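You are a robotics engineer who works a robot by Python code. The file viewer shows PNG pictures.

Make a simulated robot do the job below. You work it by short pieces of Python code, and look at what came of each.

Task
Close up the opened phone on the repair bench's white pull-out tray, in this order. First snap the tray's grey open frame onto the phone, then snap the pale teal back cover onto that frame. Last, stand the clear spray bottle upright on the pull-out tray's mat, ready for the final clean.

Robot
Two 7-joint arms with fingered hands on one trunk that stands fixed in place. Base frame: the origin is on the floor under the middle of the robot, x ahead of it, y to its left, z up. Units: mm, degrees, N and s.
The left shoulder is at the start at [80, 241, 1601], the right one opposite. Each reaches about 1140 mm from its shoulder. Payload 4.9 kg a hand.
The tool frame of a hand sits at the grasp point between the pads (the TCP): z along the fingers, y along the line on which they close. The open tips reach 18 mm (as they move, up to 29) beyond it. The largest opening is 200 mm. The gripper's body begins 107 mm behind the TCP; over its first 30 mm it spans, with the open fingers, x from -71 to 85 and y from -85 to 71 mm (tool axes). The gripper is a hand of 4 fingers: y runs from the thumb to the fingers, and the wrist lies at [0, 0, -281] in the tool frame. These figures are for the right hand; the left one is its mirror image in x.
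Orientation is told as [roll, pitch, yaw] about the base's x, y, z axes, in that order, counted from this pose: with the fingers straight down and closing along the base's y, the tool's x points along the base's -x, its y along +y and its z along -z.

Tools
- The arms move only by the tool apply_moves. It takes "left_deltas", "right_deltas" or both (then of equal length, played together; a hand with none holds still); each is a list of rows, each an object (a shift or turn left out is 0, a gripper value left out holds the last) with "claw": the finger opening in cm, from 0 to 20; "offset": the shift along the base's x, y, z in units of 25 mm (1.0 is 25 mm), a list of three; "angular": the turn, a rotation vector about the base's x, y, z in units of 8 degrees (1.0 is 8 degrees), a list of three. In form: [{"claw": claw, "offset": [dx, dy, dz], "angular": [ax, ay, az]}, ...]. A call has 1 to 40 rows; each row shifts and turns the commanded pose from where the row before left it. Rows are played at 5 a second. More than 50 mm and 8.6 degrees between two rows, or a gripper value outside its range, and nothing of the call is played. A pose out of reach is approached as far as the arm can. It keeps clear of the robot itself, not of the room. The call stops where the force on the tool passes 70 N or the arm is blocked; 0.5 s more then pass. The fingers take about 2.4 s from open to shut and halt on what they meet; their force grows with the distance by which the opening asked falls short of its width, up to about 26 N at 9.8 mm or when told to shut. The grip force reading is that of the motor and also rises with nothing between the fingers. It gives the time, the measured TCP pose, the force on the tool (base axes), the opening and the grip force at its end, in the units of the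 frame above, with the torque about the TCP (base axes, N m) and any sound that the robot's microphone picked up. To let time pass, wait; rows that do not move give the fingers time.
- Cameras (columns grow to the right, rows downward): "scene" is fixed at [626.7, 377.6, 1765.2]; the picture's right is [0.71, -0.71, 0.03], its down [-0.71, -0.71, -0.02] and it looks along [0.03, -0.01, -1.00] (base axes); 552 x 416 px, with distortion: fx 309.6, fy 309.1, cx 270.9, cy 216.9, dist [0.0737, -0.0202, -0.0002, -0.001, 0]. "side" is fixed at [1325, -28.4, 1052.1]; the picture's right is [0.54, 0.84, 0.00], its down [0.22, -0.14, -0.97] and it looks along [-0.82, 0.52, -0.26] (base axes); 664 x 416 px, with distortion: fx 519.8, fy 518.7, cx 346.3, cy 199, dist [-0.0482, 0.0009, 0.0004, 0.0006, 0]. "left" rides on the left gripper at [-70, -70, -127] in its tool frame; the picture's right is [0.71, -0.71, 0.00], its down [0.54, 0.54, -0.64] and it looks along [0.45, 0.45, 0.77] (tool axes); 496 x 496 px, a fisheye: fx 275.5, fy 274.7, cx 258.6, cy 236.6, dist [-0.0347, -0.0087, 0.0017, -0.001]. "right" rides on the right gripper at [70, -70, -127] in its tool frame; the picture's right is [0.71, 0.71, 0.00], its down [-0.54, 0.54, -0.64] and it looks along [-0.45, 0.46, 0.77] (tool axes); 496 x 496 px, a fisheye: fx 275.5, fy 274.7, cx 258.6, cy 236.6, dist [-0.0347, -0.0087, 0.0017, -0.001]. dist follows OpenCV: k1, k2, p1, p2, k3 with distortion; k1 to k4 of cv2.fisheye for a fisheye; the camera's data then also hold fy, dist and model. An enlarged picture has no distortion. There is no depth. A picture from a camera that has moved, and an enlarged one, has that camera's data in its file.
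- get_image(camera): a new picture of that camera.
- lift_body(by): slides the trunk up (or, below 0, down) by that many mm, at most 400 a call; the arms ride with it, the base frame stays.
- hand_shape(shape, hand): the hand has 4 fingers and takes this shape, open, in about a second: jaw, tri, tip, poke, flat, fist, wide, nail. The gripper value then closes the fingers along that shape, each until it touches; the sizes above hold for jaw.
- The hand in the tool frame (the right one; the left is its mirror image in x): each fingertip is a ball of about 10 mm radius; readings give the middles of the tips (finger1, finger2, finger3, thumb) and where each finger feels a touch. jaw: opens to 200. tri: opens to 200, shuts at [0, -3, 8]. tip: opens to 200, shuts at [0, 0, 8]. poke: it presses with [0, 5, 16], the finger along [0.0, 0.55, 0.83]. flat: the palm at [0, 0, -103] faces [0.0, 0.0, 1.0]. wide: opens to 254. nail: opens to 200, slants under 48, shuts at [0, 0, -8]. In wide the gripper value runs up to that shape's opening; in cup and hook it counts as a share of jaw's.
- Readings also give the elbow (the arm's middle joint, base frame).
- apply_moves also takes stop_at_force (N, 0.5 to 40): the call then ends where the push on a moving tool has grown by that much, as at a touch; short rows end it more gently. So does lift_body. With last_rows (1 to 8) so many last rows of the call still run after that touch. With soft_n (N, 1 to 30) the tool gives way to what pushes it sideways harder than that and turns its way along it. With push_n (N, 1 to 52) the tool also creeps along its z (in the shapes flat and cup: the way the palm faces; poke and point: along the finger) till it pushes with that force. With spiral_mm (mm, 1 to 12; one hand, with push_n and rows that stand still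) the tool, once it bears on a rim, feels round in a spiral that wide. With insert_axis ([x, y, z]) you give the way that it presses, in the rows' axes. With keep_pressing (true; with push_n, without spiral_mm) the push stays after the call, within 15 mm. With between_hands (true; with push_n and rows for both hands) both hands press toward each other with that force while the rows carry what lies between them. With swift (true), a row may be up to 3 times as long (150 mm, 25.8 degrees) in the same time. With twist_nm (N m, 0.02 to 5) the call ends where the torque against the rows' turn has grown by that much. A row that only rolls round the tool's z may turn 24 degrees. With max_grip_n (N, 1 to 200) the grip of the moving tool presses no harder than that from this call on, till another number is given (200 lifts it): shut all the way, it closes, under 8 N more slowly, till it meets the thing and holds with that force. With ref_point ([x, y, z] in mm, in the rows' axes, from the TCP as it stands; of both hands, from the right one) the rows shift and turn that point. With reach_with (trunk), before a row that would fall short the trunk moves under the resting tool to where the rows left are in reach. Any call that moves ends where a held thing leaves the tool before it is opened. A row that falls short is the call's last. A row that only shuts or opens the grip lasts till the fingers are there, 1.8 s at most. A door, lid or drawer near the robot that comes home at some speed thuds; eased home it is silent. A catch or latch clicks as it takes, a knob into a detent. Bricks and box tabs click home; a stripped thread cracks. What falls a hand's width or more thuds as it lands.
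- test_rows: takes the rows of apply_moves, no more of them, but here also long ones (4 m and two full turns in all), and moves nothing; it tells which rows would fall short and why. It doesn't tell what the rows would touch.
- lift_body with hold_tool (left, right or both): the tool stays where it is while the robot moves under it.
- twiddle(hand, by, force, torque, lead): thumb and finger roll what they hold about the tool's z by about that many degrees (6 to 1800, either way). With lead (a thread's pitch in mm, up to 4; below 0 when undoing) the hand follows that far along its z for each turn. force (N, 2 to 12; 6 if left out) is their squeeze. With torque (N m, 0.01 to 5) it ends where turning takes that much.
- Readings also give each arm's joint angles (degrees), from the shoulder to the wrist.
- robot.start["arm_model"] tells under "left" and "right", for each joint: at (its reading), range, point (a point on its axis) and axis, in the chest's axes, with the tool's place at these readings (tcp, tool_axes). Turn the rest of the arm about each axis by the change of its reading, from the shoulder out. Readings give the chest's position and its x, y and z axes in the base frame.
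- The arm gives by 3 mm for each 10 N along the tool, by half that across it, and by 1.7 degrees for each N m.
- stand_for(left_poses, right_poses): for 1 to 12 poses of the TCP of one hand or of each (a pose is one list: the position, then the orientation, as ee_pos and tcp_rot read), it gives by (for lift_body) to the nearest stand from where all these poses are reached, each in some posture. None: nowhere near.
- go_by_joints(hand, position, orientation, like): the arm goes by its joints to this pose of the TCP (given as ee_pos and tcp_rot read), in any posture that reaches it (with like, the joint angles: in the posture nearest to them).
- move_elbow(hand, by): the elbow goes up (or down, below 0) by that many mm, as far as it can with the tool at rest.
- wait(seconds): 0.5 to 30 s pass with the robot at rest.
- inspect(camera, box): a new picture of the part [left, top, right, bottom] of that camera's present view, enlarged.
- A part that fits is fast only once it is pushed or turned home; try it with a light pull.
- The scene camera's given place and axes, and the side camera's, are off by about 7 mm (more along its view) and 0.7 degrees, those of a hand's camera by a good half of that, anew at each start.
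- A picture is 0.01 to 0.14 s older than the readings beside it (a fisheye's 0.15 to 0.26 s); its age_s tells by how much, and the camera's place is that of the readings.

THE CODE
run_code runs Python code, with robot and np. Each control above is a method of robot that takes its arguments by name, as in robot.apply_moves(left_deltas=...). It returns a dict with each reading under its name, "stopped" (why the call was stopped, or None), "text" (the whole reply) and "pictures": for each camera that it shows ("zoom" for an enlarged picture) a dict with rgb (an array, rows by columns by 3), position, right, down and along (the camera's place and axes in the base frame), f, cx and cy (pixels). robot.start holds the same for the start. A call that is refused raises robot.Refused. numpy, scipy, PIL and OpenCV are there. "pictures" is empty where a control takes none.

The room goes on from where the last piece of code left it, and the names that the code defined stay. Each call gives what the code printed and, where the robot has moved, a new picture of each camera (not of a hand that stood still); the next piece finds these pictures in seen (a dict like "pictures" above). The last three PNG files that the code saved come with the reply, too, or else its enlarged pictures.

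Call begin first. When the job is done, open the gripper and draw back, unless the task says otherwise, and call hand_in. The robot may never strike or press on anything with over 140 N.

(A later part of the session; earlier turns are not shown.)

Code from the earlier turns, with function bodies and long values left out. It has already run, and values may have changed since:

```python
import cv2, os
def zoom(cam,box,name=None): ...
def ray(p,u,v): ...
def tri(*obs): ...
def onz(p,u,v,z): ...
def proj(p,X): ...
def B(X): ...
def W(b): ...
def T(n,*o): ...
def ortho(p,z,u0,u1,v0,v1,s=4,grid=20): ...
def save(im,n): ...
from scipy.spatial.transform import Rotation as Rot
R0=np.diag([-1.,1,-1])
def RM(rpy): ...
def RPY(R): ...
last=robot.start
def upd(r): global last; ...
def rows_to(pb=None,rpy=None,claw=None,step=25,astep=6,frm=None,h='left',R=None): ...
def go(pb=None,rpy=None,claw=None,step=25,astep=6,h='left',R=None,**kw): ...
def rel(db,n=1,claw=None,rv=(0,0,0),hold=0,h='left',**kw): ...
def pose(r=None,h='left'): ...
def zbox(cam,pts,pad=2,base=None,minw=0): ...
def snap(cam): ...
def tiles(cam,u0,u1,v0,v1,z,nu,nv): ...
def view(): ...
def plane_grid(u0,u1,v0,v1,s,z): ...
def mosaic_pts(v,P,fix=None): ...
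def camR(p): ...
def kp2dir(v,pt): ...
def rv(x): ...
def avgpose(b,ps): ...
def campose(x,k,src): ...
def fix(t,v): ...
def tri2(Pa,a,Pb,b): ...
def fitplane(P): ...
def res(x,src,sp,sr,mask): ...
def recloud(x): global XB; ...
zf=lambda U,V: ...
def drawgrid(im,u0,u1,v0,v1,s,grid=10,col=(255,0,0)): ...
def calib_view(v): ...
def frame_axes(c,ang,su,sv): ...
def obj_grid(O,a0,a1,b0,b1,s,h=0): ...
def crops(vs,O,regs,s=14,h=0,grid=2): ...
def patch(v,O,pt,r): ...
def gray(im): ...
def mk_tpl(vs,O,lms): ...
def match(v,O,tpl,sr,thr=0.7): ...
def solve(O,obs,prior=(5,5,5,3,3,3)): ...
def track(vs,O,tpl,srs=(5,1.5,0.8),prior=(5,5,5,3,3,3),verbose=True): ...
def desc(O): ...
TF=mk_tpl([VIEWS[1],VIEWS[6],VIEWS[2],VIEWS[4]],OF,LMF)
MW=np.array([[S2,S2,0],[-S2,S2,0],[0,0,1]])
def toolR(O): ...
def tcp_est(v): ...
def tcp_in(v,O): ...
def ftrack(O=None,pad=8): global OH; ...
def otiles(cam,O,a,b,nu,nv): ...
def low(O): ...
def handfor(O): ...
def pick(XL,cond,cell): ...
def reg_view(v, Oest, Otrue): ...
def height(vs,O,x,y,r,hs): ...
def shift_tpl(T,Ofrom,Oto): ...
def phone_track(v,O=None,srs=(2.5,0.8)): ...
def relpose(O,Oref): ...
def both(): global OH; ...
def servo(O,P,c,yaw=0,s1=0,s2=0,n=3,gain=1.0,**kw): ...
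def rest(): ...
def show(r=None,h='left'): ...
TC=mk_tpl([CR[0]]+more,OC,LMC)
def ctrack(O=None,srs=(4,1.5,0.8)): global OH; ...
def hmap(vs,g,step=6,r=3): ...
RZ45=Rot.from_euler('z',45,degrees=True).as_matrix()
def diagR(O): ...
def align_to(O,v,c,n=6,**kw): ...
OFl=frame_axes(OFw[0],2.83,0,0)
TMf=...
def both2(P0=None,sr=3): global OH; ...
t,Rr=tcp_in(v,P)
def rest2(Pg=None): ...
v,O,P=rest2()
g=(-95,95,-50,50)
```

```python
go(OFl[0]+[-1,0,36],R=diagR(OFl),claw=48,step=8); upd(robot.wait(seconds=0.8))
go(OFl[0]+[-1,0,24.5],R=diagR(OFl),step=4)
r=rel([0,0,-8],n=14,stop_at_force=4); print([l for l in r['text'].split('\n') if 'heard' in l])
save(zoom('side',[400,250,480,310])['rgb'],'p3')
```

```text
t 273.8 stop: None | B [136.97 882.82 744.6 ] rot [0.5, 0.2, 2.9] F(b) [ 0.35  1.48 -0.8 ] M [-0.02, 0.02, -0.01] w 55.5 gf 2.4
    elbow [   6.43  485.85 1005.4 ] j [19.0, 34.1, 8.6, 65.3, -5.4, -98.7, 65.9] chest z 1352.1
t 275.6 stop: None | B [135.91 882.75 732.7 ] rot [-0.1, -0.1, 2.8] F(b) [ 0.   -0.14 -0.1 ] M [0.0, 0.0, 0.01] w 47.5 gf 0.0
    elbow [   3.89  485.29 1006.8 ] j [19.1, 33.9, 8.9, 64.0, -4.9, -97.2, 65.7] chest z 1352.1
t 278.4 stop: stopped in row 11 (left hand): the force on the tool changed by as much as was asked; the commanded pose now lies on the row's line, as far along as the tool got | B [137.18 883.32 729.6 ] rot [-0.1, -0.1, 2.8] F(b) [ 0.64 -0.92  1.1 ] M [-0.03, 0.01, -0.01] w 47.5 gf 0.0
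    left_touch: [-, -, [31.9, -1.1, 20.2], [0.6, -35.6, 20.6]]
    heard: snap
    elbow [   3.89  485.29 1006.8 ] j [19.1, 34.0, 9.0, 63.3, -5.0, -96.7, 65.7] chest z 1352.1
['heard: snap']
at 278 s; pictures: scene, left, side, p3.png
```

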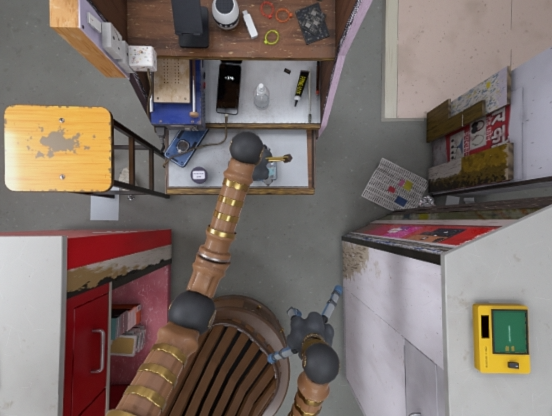

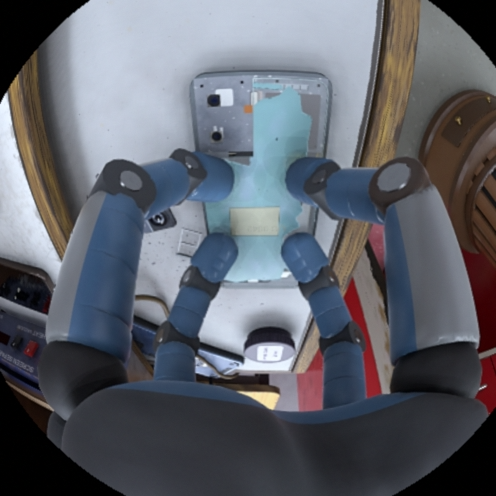

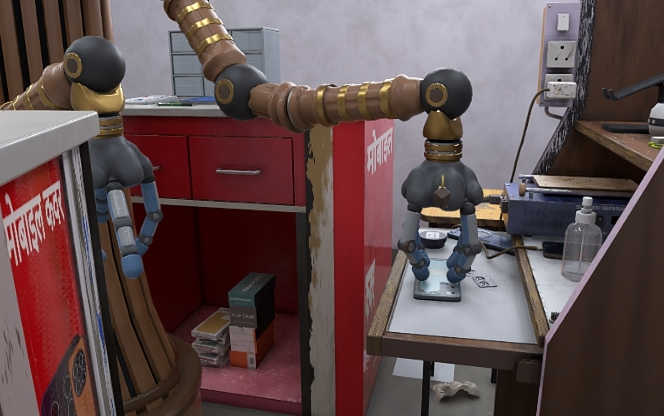

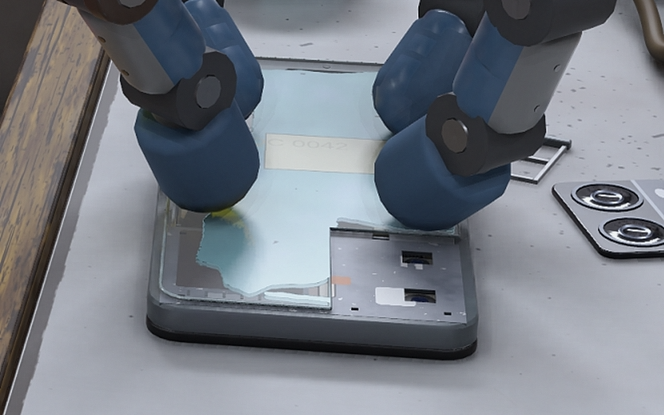

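```python
r=upd(robot.apply_moves(left_deltas=[{}]*5,push_n=10)); show()
rel([0,0,6],n=10); rel([0,0,25],n=4); r=upd(robot.apply_moves(left_deltas=[{'claw':13}]+[{}]*2))
v,O,P=rest2(); vClosed=v; PClosed=P
g=(-95,95,-50,50)
save(drawgrid(mosaic_pts(v,obj_grid(P,*g,5.5,0.5),fix),*g,5.5),'p1')
save(zoom('side',[400,250,480,310])['rgb'],'p3')
```

```text
t 279.6 stop: None | B [136.9  882.89 728.7 ] rot [-0.1, -0.2, 2.8] F(b) [-0.57 -0.85  9.5 ] M [-0.02, 0.09, 0.01] w 48.8 gf 0.1
    left_touch: [[-32.5, 1.6, 19.9], [0.9, 32.8, 19.6], [32.1, 0.8, 19.0], [0.7, -35.3, 18.7]]
    elbow [   3.89  485.29 1006.8 ] j [19.1, 34.0, 9.0, 63.3, -4.9, -96.5, 65.7] chest z 1352.8
t 282.1 stop: None | B [136.12 882.12 731.1 ] rot [-0.1, -0.1, 2.8] F(b) [ 0.85  0.42 -0.1 ] M [0.03, -0.02, 0.01] w 48.0 gf 0.1
    elbow [   3.89  482.88 1002.7 ] j [19.1, 33.8, 9.0, 63.9, -5.0, -96.9, 65.7] chest z 1352.7
t 283.2 stop: None | B [137.18 881.06 754.6 ] rot [-0.1, -0.2, 2.8] F(b) [0.21 0.07 0.5 ] M [0.02, -0.02, 0.0] w 48.2 gf 0.1
    elbow [   4.81  485.22 1003.5 ] j [18.9, 34.0, 9.1, 67.0, -5.1, -100.2, 65.6] chest z 1352.7
  n 36 inl 36 med 0.019 xrange -90.87992984287104 5.444070367700525 c=[138.48 881.98 708.57] yaw=2.75 slope_e1=0.04 slope_e2=0.00
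  n 17 inl 17 med 0.026 xrange -67.3 73.0 c=[138.4  882.15 709.45] yaw=2.76 slope_e1=-0.07 slope_e2=-0.13
  n 17 inl 15 med 0.030 xrange -71.0 75.0 c=[138.49 882.05 708.53] yaw=2.80 slope_e1=0.01 slope_e2=-0.11
frame vs mat c=[ 0.02  0.08 -0.05] yaw=0.05 slope_e1=-0.03 slope_e2=-0.11
REL c=[-0.08  0.1   0.92] yaw=-0.04 slope_e1=-0.08 slope_e2=-0.03
at 286 s; pictures: scene, left, side, p1.png, p3.png
```

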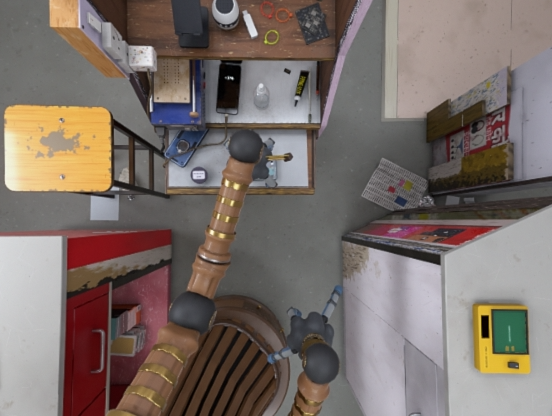

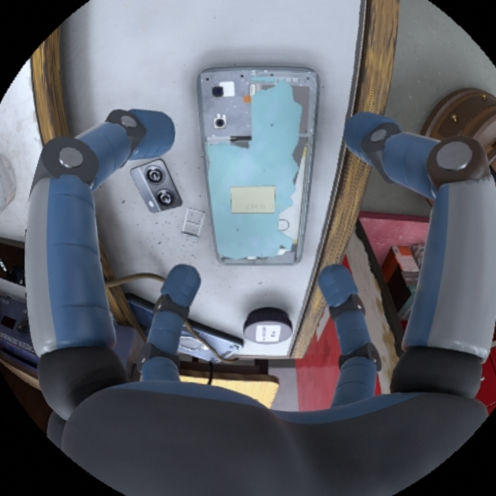

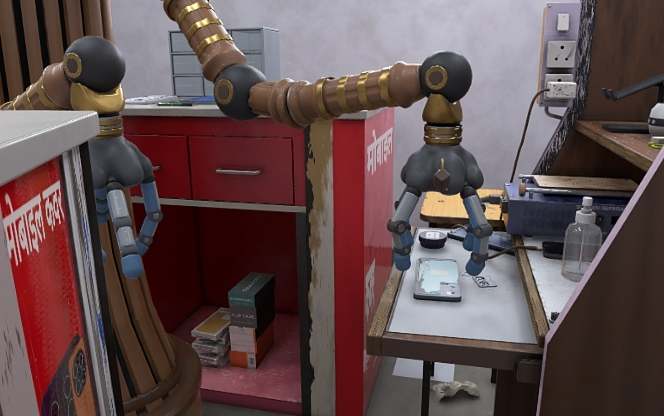

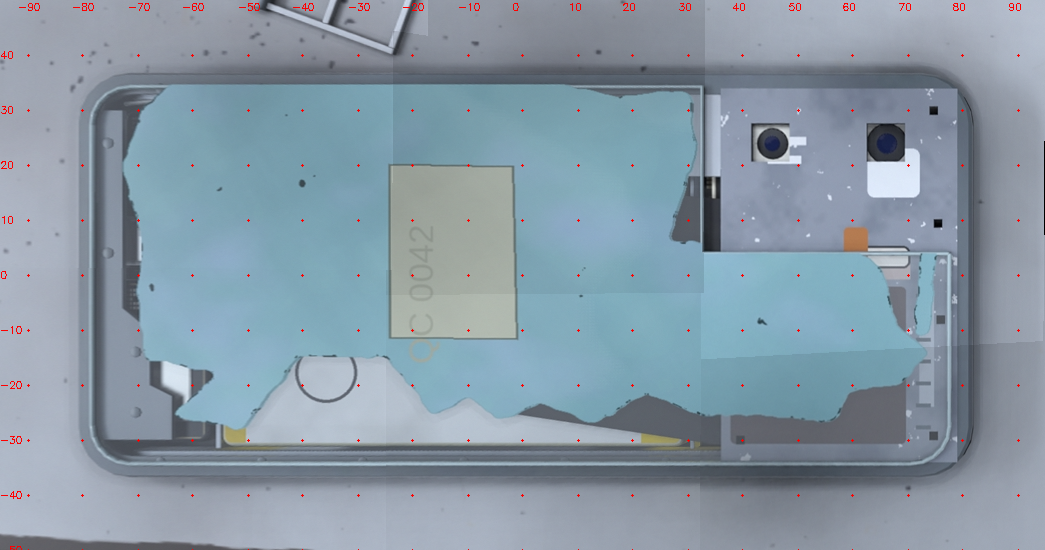

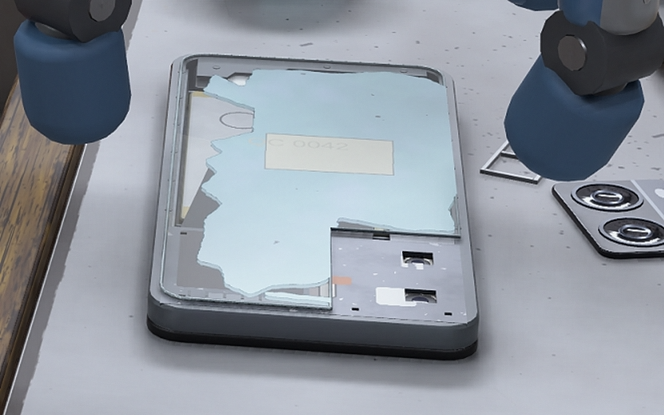

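```python
def tiltR(th,az=0):
    return MW@Rot.from_euler('z',az,degrees=True).as_matrix()@Rot.from_euler('x',th,degrees=True).as_matrix()@RZ45@R0
print(B(tiltR(25)[:,2]),RPY(tiltR(25)))
go([160,910,820],R=diagR(OFl),step=15)
go([170,975,840],R=tiltR(25),step=10,astep=3)
r=upd(robot.lift_body(by=-70,hold_tool='left')); show()
r=upd(robot.lift_body(by=-60,hold_tool='left')); show(); print(r['right_ee_pos'])
upd(robot.wait(seconds=0.6))
bv1=calib_view(tiles('left',120,220,1060,1140,800,1,1)); 
def ztile(pts):
    base=snap('left'); t=zbox('left',pts,base=base); return calib_view({'base':base,'tiles':[t],'pose':pose()})
bpts=[[170+a,1100+b,z] for a in (-35,35) for b in (-35,35) for z in (730,875)]
bv1=ztile(bpts); save(bv1['tiles'][0]['rgb'],'p1')
sb=zoom('side',[540,185,630,295]); save(sb['rgb'],'p3')
```

```text
[ 0.    0.42 -0.91] [ 18.25 -17.39  -2.81]
t 287.4 stop: None | B [159.31 911.67 821.3 ] rot [-0.1, -0.1, 2.8] F(b) [-0.57  0.42 -0.3 ] M [0.03, 0.02, -0.02] w 129.3 gf 0.0
    elbow [  24.89  516.9  1041.7 ] j [18.5, 40.8, 8.8, 64.3, -5.9, -104.4, 66.2] chest z 1352.7
t 289.8 stop: None | B [170.34 974.46 839.7 ] rot [18.4, -17.1, -2.5] F(b) [ 0.71 -0.42  0.2 ] M [0.04, -0.05, -0.01] w 129.4 gf 0.1
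    elbow [  9.33 482.53 997.8 ] j [17.7, 33.7, 4.6, 75.2, -12.4, -85.6, 66.7] chest z 1352.7
t 291.4 stop: None | B [168.5  975.03 840.3 ] rot [18.4, -17.2, -2.5] F(b) [0.49 0.07 0.7 ] M [0.02, -0.02, 0.01] w 129.4 gf 0.1
    elbow [ 20.72 495.47 948.8 ] j [18.2, 36.5, 3.7, 80.2, -12.2, -93.3, 65.5] chest z 1284.8
t 292.9 stop: None | B [168.22 974.61 839.9 ] rot [18.4, -17.2, -2.5] F(b) [-0.99 -0.42  0.1 ] M [0.03, 0.02, -0.03] w 129.4 gf 0.0
    elbow [ 26.94 513.57 908.6 ] j [18.3, 39.9, 3.6, 83.4, -12.5, -99.6, 64.2] chest z 1223.9
[490.9, 62.9, 647.0]
at 294 s; pictures: scene, right, left, side, p1.png, p3.png
```

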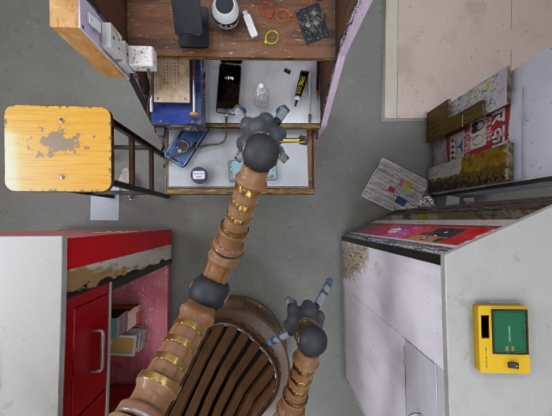

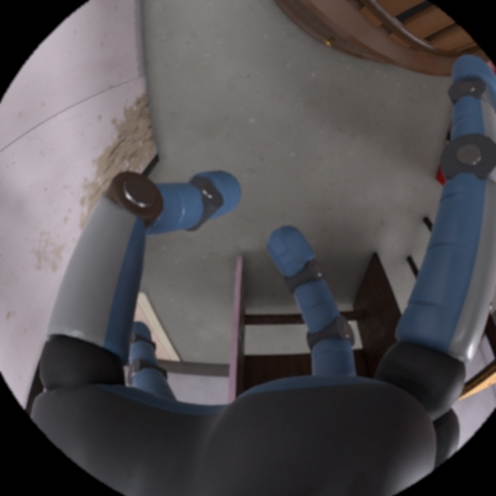

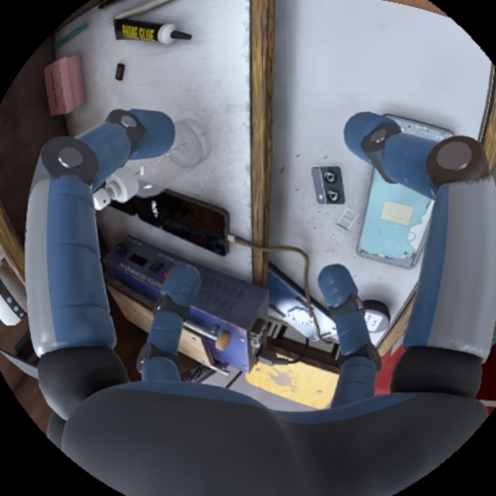

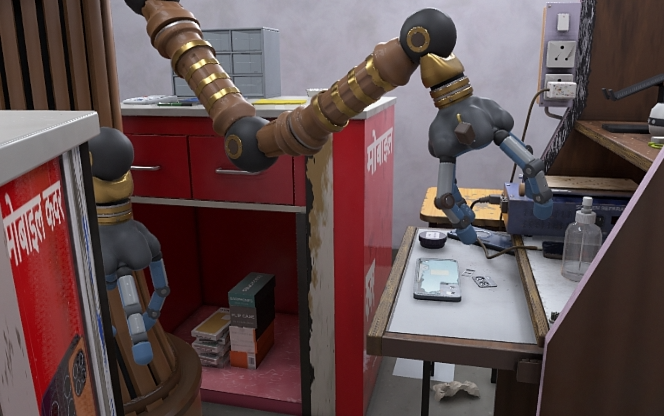

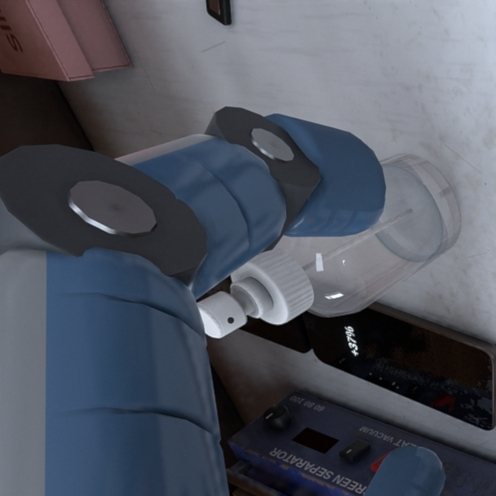

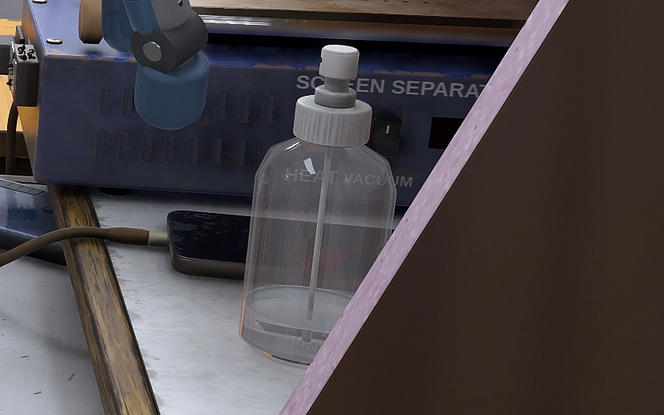

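```python
go([120,1000,860],R=tiltR(35),claw=190,step=10,astep=3); upd(robot.wait(seconds=1))
bv1=ztile(bpts); save(bv1['tiles'][0]['rgb'],'p1')
go([215,1000,860],R=tiltR(35),step=12,astep=3); upd(robot.wait(seconds=0.8))
bv2=ztile(bpts); save(bv2['tiles'][0]['rgb'],'p2')
print(B(bv1['cal'][0]),B(bv2['cal'][0]))
```

```text
t 295.2 stop: None | B [ 121.48 1000.27  859.9 ] rot [26.2, -23.9, -5.4] F(b) [-1.13 -0.28  0.6 ] M [0.02, -0.01, -0.01] w 190.6 gf 0.0
    elbow [  1.41 497.24 883.2 ] j [21.5, 35.6, 3.6, 90.6, -13.4, -92.6, 60.5] chest z 1223.9
t 298.2 stop: None | B [215.46 998.65 860.6 ] rot [26.4, -23.9, -5.9] F(b) [ 1.2   0.07 -0.9 ] M [0.01, -0.02, -0.01] w 190.6 gf 0.0
    elbow [ 41.15 505.16 906.8 ] j [15.6, 40.0, 1.7, 82.5, -16.7, -90.2, 67.7] chest z 1223.9
[215.83 931.02 959.33] [309.34 929.13 959.86]
at 299 s; pictures: scene, left, side, p1.png, p2.png
```

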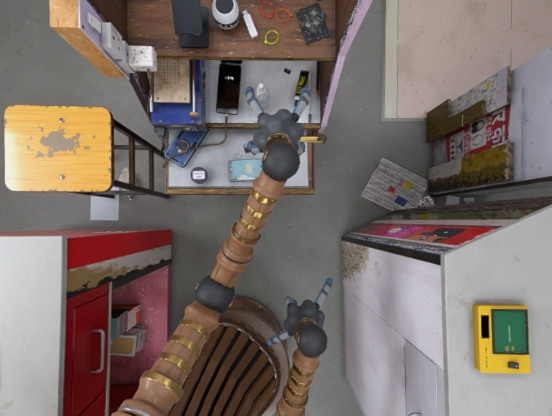

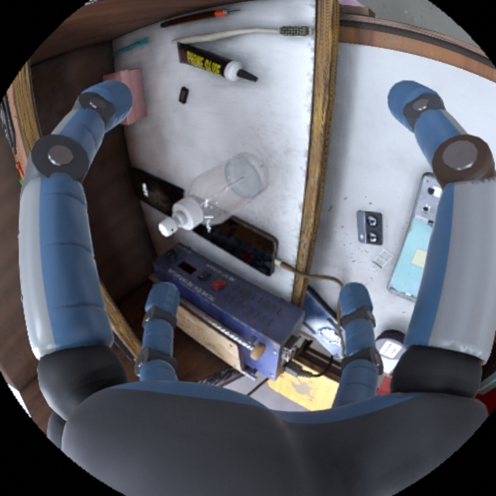

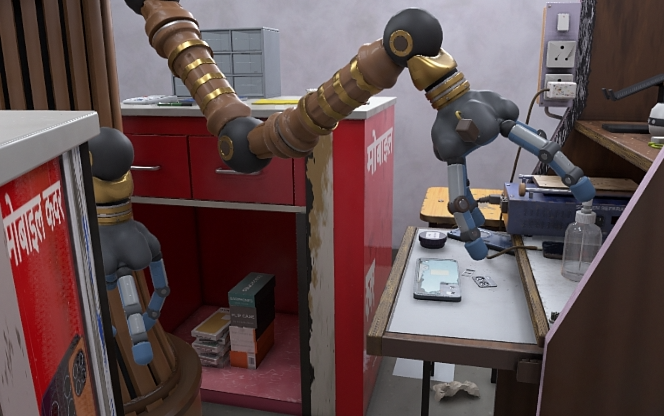

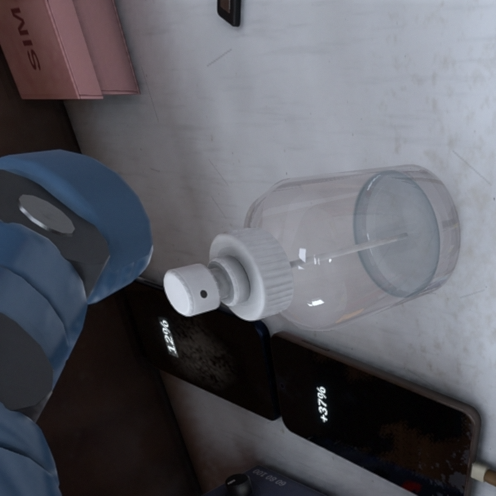

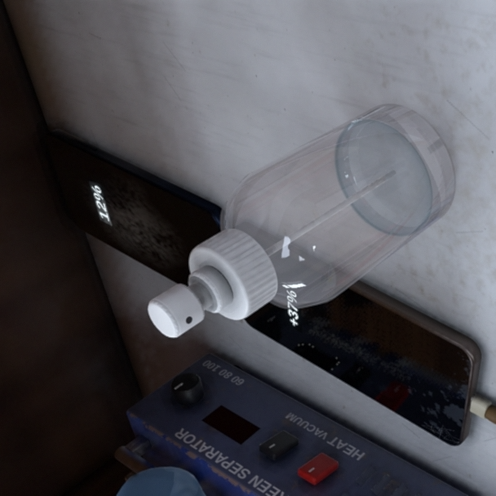

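```python
t1=fix(bv1['tiles'][0],bv1); t2=fix(bv2['tiles'][0],bv2)
top=T('top',(t1,178,293),(t2,164,319)); T('hole',(t1,204,294),(t2,189,320)); tube=T('tube',(t1,407,235),(t2,394,175)); T('12',(t1,168,337),(t2,100,203)); T('phone corner',(t1,478,415),(t2,478,348))
def drawcyl(p,c,prof,col=(255,0,0),ax=np.array([0,0,1.])):
    im=np.ascontiguousarray(p['rgb'].copy()); a=np.linspace(0,2*np.pi,48)
    for z,r in prof:
        q=proj(p,W(np.stack([c[0]+r*np.cos(a),c[1]+r*np.sin(a),np.full_like(a,z)],1)))
        cv2.polylines(im,[np.round(q*8).astype(np.int32)],False,col,1,cv2.LINE_AA,3)
    return im
prof=[(top[2],7),(top[2]-25,14),(top[2]-39,14),(top[2]-57,27),(728,27)]
save(np.hstack([drawcyl(t1,top,prof),drawcyl(t2,top,prof)]),'p1')
b2=fix(bv2['base'],bv2); b1=fix(bv1['base'],bv1)
im=np.ascontiguousarray(b2['rgb'].copy())
for (vv,zz,col) in [(1145,925,(255,0,0)),(1145,905,(0,255,0)),(1020,728,(0,255,255))]:
    q=proj(b2,W([[u,vv,zz] for u in range(-150,360,10)])); cv2.polylines(im,[q.astype(np.int32)],False,col,1)
save(cv2.resize(im,None,fx=2,fy=2),'p2')
```

```text
top [ 171.53 1095.68  864.73] [0.2, 0.2]
hole [ 171.19 1089.32  860.31] [0.0, 0.0]
tube [ 171.57 1093.52  751.88] [0.1, 0.1]
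12 [  80.49 1332.43  747.8 ] [0.3, 0.3]
phone corner [  89.65 1058.73  740.21] [0.4, 0.4]
at 299 s; pictures: p1.png, p2.png
```

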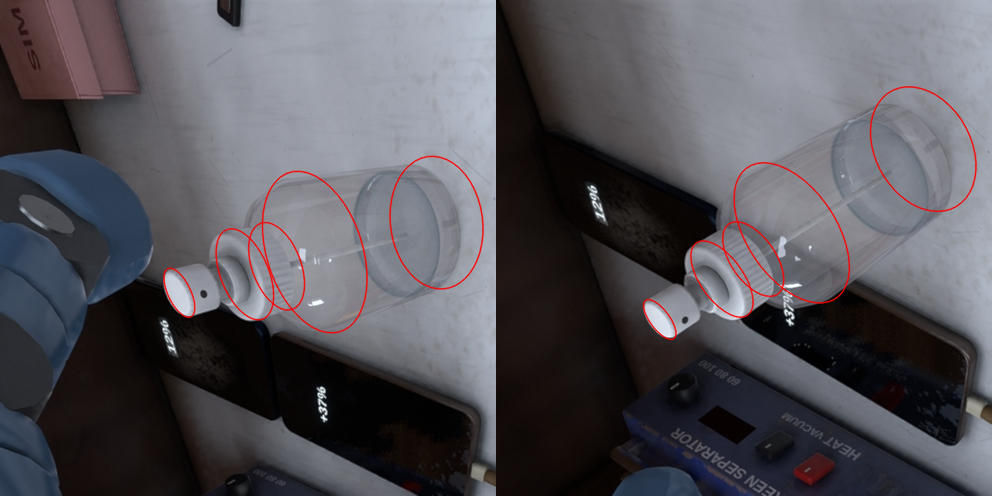

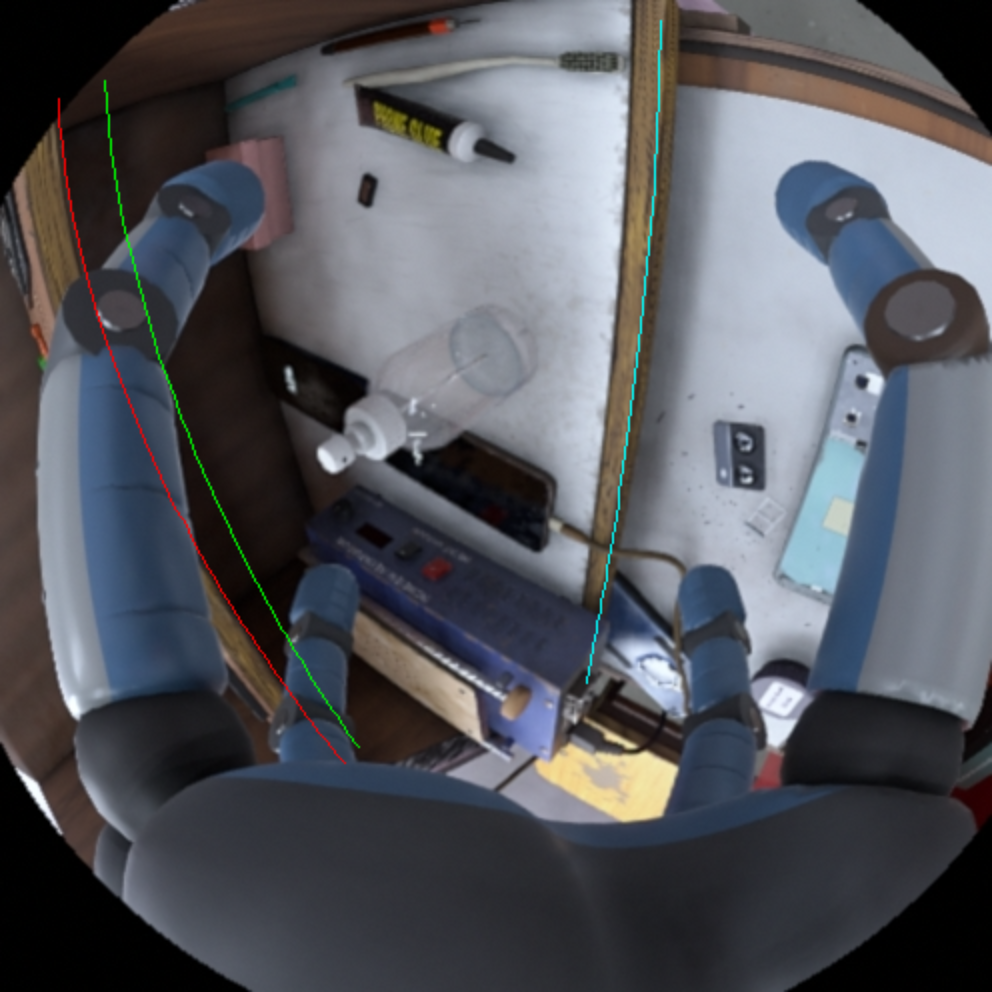

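```python
RB=tiltR(20); axb=B(RB[:,2]); bc=np.array([171.5,1095,793.]); gpB=bc-8*axb; print(gpB)
go([171.5,990,835],R=RB,claw=120,step=10,astep=3); upd(robot.wait(seconds=0.6))
rows=rows_to(gpB,R=RB,step=15)+rows_to([268,952,761],R=RB,step=20,frm=(gpB,RB)) if False else None
ra=rows_to(gpB,R=RB,step=15)
def seg(a,b,n): return [{'offset':(W(np.array(b,float)-np.array(a,float))/n/25).tolist()} for i in range(n)]
print(robot.test_rows(left_deltas=ra+seg(gpB,gpB+[0,-5,20],2)+seg(gpB+[0,-5,20],[268,952,820],8)+seg([268,952,820],[268,952,758],4))['text'])
bv=ztile(bpts); save(drawcyl(fix(bv['tiles'][0],bv),[171.5,1095],[(864.7,7),(844,14),(830,14),(810,25.5),(740,25.5)]),'p1')
```

```text
[ 171.5  1092.26  800.52]
t 300.6 stop: None | B [170.7  991.79 834.2 ] rot [14.6, -14.2, -2.1] F(b) [ 0.92  0.21 -0.4 ] M [-0.01, 0.02, 0.01] w 120.7 gf 0.2
    elbow [ 32.24 535.14 932.  ] j [18.6, 44.3, 5.6, 75.8, -11.3, -100.4, 62.5] chest z 1223.9
every row is in reach
left fingertips at the last pose, as now bent (base frame): [[932.0, 482.0, 768.0], [863.0, 551.0, 768.0], [798.0, 486.0, 735.0], [867.0, 416.0, 735.0]]
at 301 s; pictures: scene, left, side, p1.png
```

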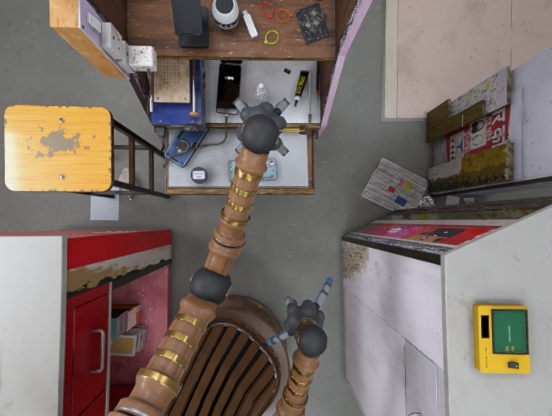

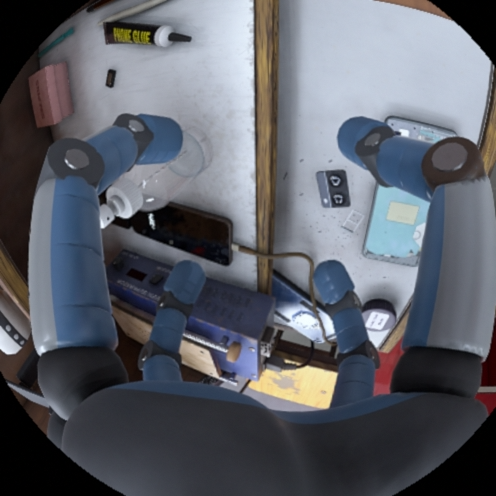

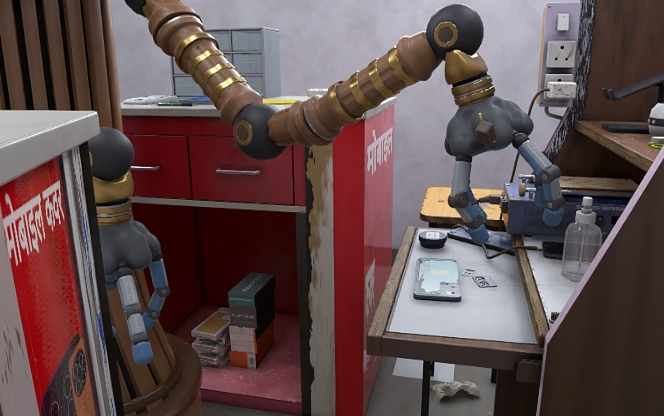

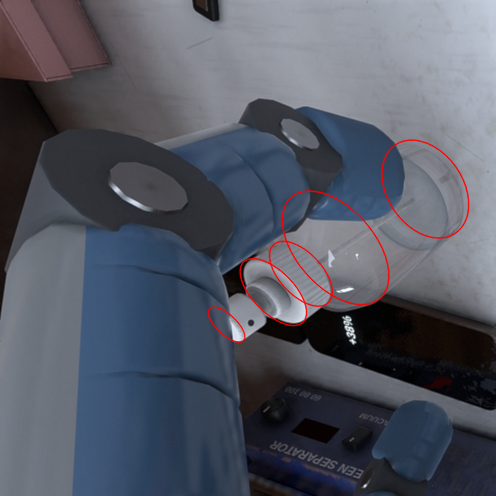

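```python
go([171.5,1050,815],R=RB,step=5,stop_at_force=3)
if not last['stopped']: go(gpB,R=RB,step=4,stop_at_force=3)
upd(robot.wait(seconds=0.6)); show()
bv=ztile(bpts); save(drawcyl(fix(bv['tiles'][0],bv),[171.5,1095],[(864.7,7),(844,14),(830,14),(810,25.5),(740,25.5)]),'p1')
p,R=tcp_est(bv); print(B(p),[B(p+R@np.array(f)).round(1) for f in last['left_fingertips']])
save(zoom('side',[500,120,664,300])['rgb'],'p3')
```

```text
t 304.2 stop: None | B [ 172.96 1051.18  815.3 ] rot [14.2, -13.7, -1.7] F(b) [0.57 0.28 0.1 ] M [0.0, -0.01, -0.02] w 119.5 gf 0.0
    elbow [ 39.1  573.68 984.7 ] j [20.6, 52.0, 6.0, 58.5, -11.5, -91.3, 62.8] chest z 1223.9
t 306.9 stop: None | B [ 170.2  1090.57  801.4 ] rot [14.6, -13.8, -1.7] F(b) [-0.14  0.85 -0.6 ] M [0.03, 0.0, 0.0] w 119.5 gf 0.1
    elbow [  33.87  601.39 1021.4 ] j [22.4, 58.1, 6.1, 44.4, -11.7, -82.9, 63.1] chest z 1222.4
t 307.5 stop: None | B [ 170.34 1090.43  801.3 ] rot [14.6, -13.9, -1.7] F(b) [-0.35  0.92 -0.2 ] M [0.0, -0.01, 0.0] w 119.5 gf 0.0
    elbow [  36.84  598.14 1023.2 ] j [22.3, 58.0, 6.1, 44.4, -11.7, -82.9, 63.1] chest z 1222.4
[ 169.85 1090.54  800.83] [array([ 218.2, 1139.2,  809.7]), array([ 120.6, 1139.9,  809.5]), array([ 121.6, 1047.5,  776.6]), array([ 218.5, 1047.2,  775.9])]
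at 307 s; pictures: scene, left, side, p1.png, p3.png
```

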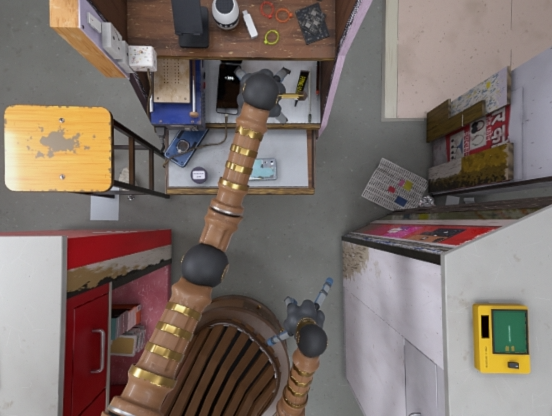

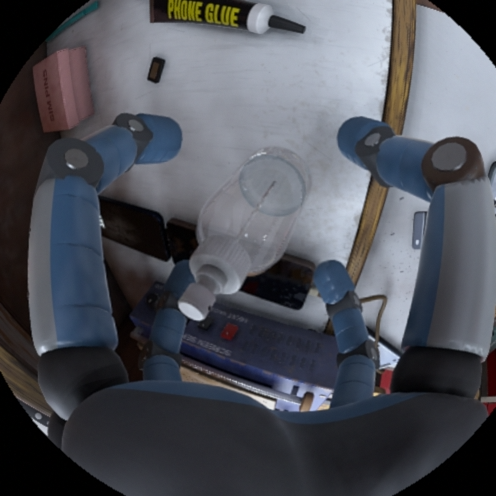

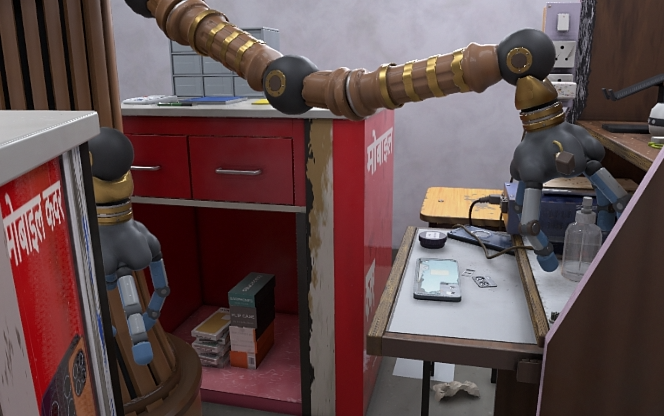

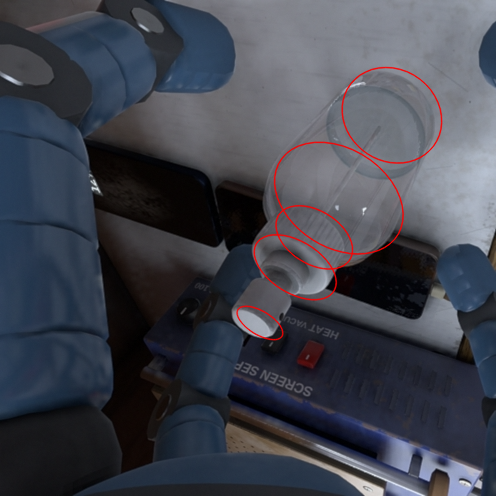

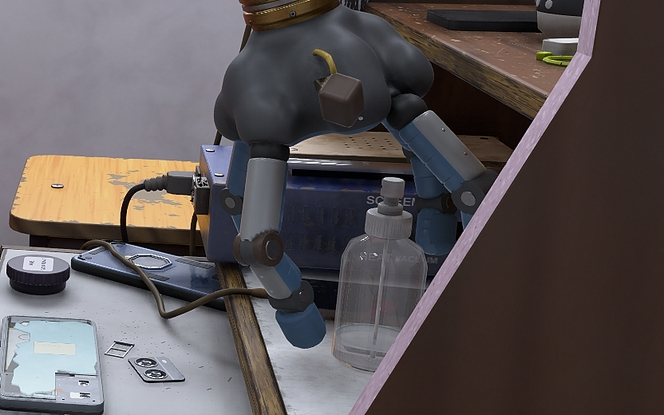

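```python
rel([1.7,2.8,-0.5],n=2)
r=upd(robot.apply_moves(left_deltas=[{'claw':c/10} for c in (105,90,78,70,66)]+[{}]*2)); show()
bv=ztile(bpts); p,R=tcp_est(bv); print(B(p),[B(p+R@np.array(f)).round(1) for f in last['left_fingertips']])
im1=drawcyl(fix(bv['tiles'][0],bv),[171.5,1096],[(864.7,7),(844,14),(830,14),(810,25.5),(740,25.5)])
r=upd(robot.apply_moves(left_deltas=[{'claw':c/10} for c in (62,59,56,53,50,47,44)]+[{}]*4,max_grip_n=7)); show()
bv=ztile(bpts); p,R=tcp_est(bv); print(B(p),[B(p+R@np.array(f)).round(1) for f in last['left_fingertips']])
im2=drawcyl(fix(bv['tiles'][0],bv),[171.5,1096],[(864.7,7),(844,14),(830,14),(810,25.5),(740,25.5)])
save(np.hstack([im1,im2]),'p1')
save(zoom('side',[540,185,630,295])['rgb'],'p3')
```

```text
t 308.5 stop: None | B [ 172.46 1092.83  799.9 ] rot [14.6, -13.9, -1.7] F(b) [-0.49 -0.78 -0.1 ] M [0.05, -0.04, 0.01] w 119.5 gf 0.0
    elbow [  35.21  599.91 1030.5 ] j [22.4, 58.9, 6.1, 42.7, -11.8, -82.1, 63.4] chest z 1222.4
t 312.5 stop: None | B [ 172.46 1092.83  799.9 ] rot [14.6, -13.9, -1.7] F(b) [-0.57  0.   -0.4 ] M [0.02, 0.0, -0.01] w 66.2 gf 0.1
    elbow [  35.21  599.91 1030.5 ] j [22.4, 58.9, 6.1, 42.7, -11.8, -82.1, 63.4] chest z 1222.4
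[ 171.99 1093.63  799.86] [array([ 201.6, 1124.7,  802.1]), array([ 142.6, 1124.1,  803. ]), array([ 141.9, 1067.8,  782.2]), array([ 202.5, 1067.9,  781.9])]
t 315.7 stop: None | B [ 172.68 1092.62  800.1 ] rot [14.6, -13.9, -1.7] F(b) [0.14 0.99 0.4 ] M [0.01, 0.01, -0.01] w 56.9 gf 6.7
    left_touch: [[-27.2, 1.4, 4.9], [-0.8, 26.0, 4.3], [27.1, -1.0, 8.1], [1.2, -26.6, 7.9]]
    elbow [  35.21  599.91 1030.5 ] j [22.4, 58.9, 6.1, 42.7, -11.7, -82.1, 63.4] chest z 1222.4
[ 172.18 1093.44  800.04] [array([ 196.3, 1118.3,  802. ]), array([ 148.8, 1117.5,  802.6]), array([ 147.8, 1073.2,  785.2]), array([ 196.4, 1072.6,  784.7])]
at 316 s; pictures: scene, left, side, p1.png, p3.png
```

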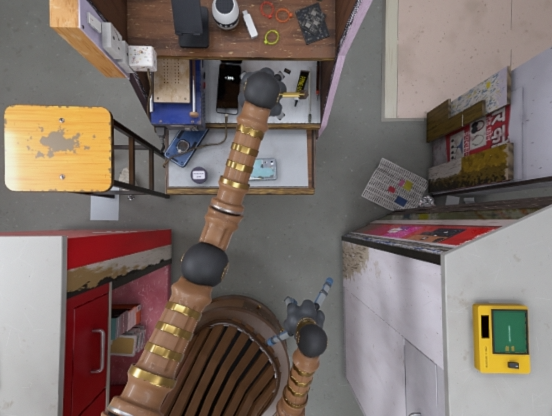

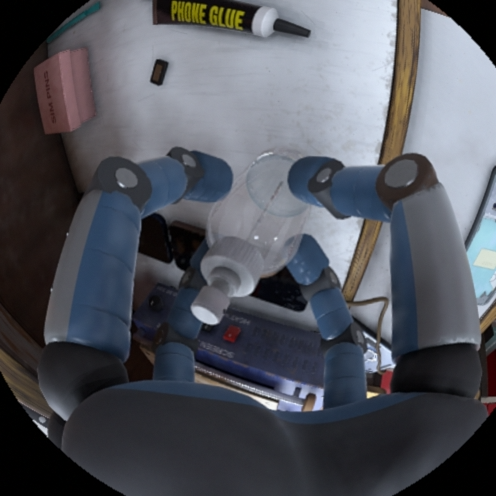

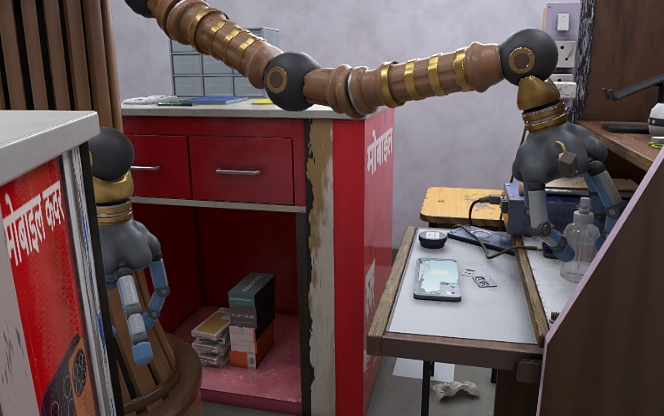

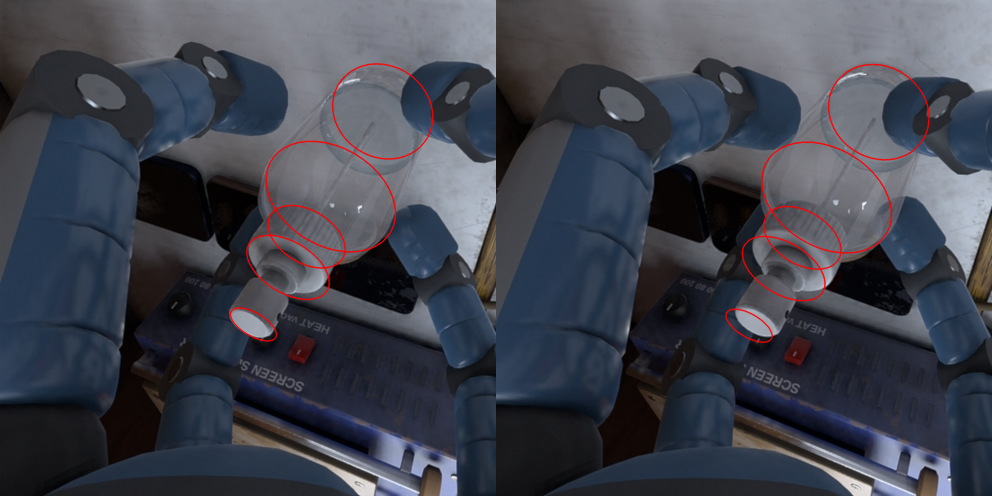

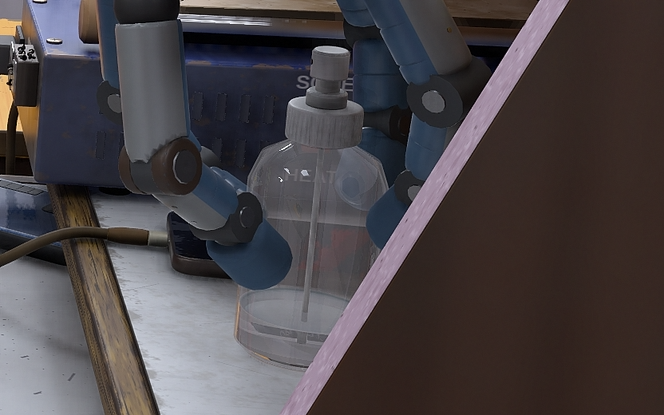

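```python
rel([0,-3,15],n=6,hold=3); print(last.get('left_mean force'))
upd(robot.wait(seconds=1.5)); show()
bv=ztile([[171+a,1092+b,z] for a in (-35,35) for b in (-35,35) for z in (745,890)]); p,R=tcp_est(bv); print(B(p))
d=B(p)-np.array([172.18,1093.44,800.04])
save(drawcyl(fix(bv['tiles'][0],bv),[171.5+d[0],1094+d[1]],[(z+d[2],r) for z,r in [(864.7,7),(844,14),(830,14),(810,25.5),(740,25.5)]]),'p1')
save(zoom('side',[535,175,625,285])['rgb'],'p3')
```

```text
t 317.6 stop: None | B [ 171.83 1090.78  816.1 ] rot [14.6, -13.9, -1.7] F(b) [-0.21 -0.49 -1.  ] M [0.0, -0.01, 0.01] w 56.6 gf 7.4
    left_touch: [[-25.9, 1.1, 5.4], [-1.1, 26.0, 5.8], [26.7, -0.5, 8.7], [1.1, -27.2, 8.1]]
    elbow [  37.41  599.13 1023.  ] j [22.2, 58.5, 6.1, 45.6, -11.8, -84.6, 63.0] chest z 1222.4
[-0.07, 0.23, -0.22]
t 319.1 stop: None | B [ 171.9  1090.85  816.1 ] rot [14.6, -13.9, -1.7] F(b) [-0.49  0.07 -0.6 ] M [0.02, -0.01, 0.0] w 56.0 gf 7.3
    left_touch: [[-25.9, 1.6, 4.7], [-0.9, 26.8, 4.7], [26.9, -0.9, 8.9], [1.0, -26.7, 8.4]]
    elbow [  41.51  599.56 1024.9 ] j [22.2, 58.5, 6.1, 45.5, -11.8, -84.5, 63.0] chest z 1222.4
[ 172.35 1090.71  815.71]
at 319 s; pictures: scene, left, side, p1.png, p3.png
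```

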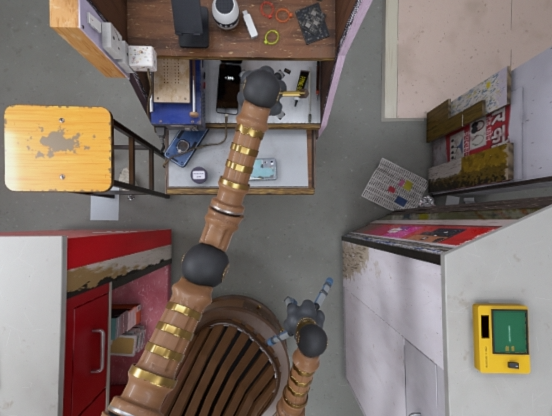

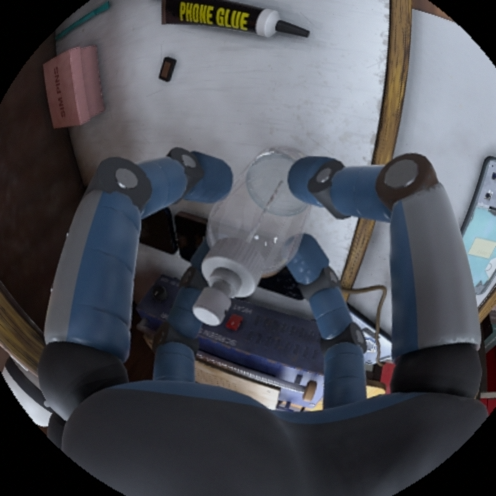

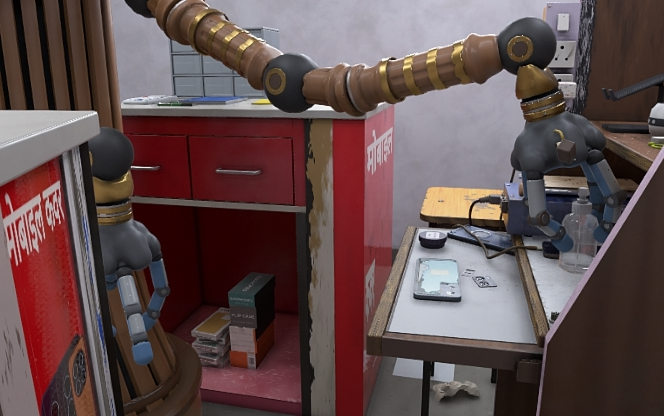

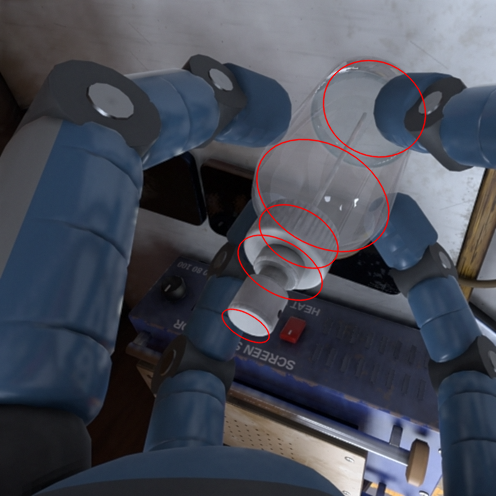

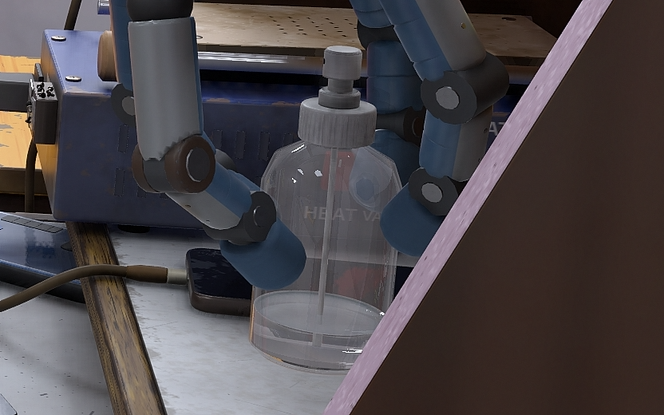

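```python
go([180,985,820],R=RB,step=8)
go([264,952,815],R=RB,step=8)
go([264,952,772],R=RB,step=5,stop_at_force=3)
upd(robot.wait(seconds=0.8)); show()
bv=ztile([[264+a,955+b,z] for a in (-45,45) for b in (-45,45) for z in (700,840)]); p,R=tcp_est(bv); print(B(p))
d=B(p)-np.array([172.18,1093.44,800.04])
save(drawcyl(fix(bv['tiles'][0],bv),[171.5+d[0],1094+d[1]],[(z+d[2],r) for z,r in [(864.7,7),(844,14),(830,14),(810,25.5),(740,25.5)]]),'p1')
save(zoom('side',[420,200,560,340])['rgb'],'p3')
```

```text
t 322.4 stop: None | B [180.45 983.59 820.3 ] rot [14.7, -13.9, -1.7] F(b) [-0.07  0.21 -0.7 ] M [0.0, 0.01, 0.0] w 55.8 gf 6.8
    left_touch: [[-27.5, 1.2, 5.1], [-0.9, 26.0, 4.5], [25.3, -0.8, 9.1], [1.4, -26.9, 7.9]]
    elbow [ 38.33 528.63 924.6 ] j [18.0, 43.5, 4.7, 75.5, -11.3, -99.7, 64.3] chest z 1221.0
t 325.2 stop: None | B [265.87 952.47 815.  ] rot [14.1, -14.2, -1.5] F(b) [-0.14  0.57 -0.3 ] M [-0.01, 0.0, 0.0] w 56.5 gf 7.1
    left_touch: [[-27.8, 1.2, 4.7], [-1.3, 25.7, 5.5], [26.6, -2.8, 7.8], [0.4, -28.4, 7.8]]
    elbow [ 72.48 515.13 932.3 ] j [11.6, 44.6, 4.0, 72.6, -12.6, -98.9, 71.4] chest z 1221.0
t 327.5 stop: None | B [264.39 950.85 772.9 ] rot [14.5, -14.4, -2.1] F(b) [ 0.21  0.07 -0.4 ] M [0.02, 0.03, 0.02] w 56.5 gf 7.3
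    left_touch: [[-26.3, 1.1, 5.1], [-0.5, 25.9, 5.3], [26.0, -2.3, 8.6], [1.1, -27.9, 8.2]]
    elbow [ 65.48 505.44 916.7 ] j [11.6, 42.1, 4.2, 71.0, -12.5, -94.5, 71.6] chest z 1221.0
t 328.3 stop: None | B [264.39 950.71 772.8 ] rot [14.5, -14.4, -2.1] F(b) [-0.21  0.49 -0.9 ] M [-0.02, -0.03, -0.02] w 56.5 gf 6.7
    left_touch: [[-27.7, 1.3, 5.5], [-1.3, 26.3, 5.4], [25.5, -1.7, 7.7], [0.5, -27.7, 8.4]]
    elbow [ 65.48 505.44 916.7 ] j [11.6, 42.1, 4.2, 70.9, -12.5, -94.5, 71.6] chest z 1221.0
[263.81 951.41 772.59]
at 328 s; pictures: scene, left, side, p1.png, p3.png
```

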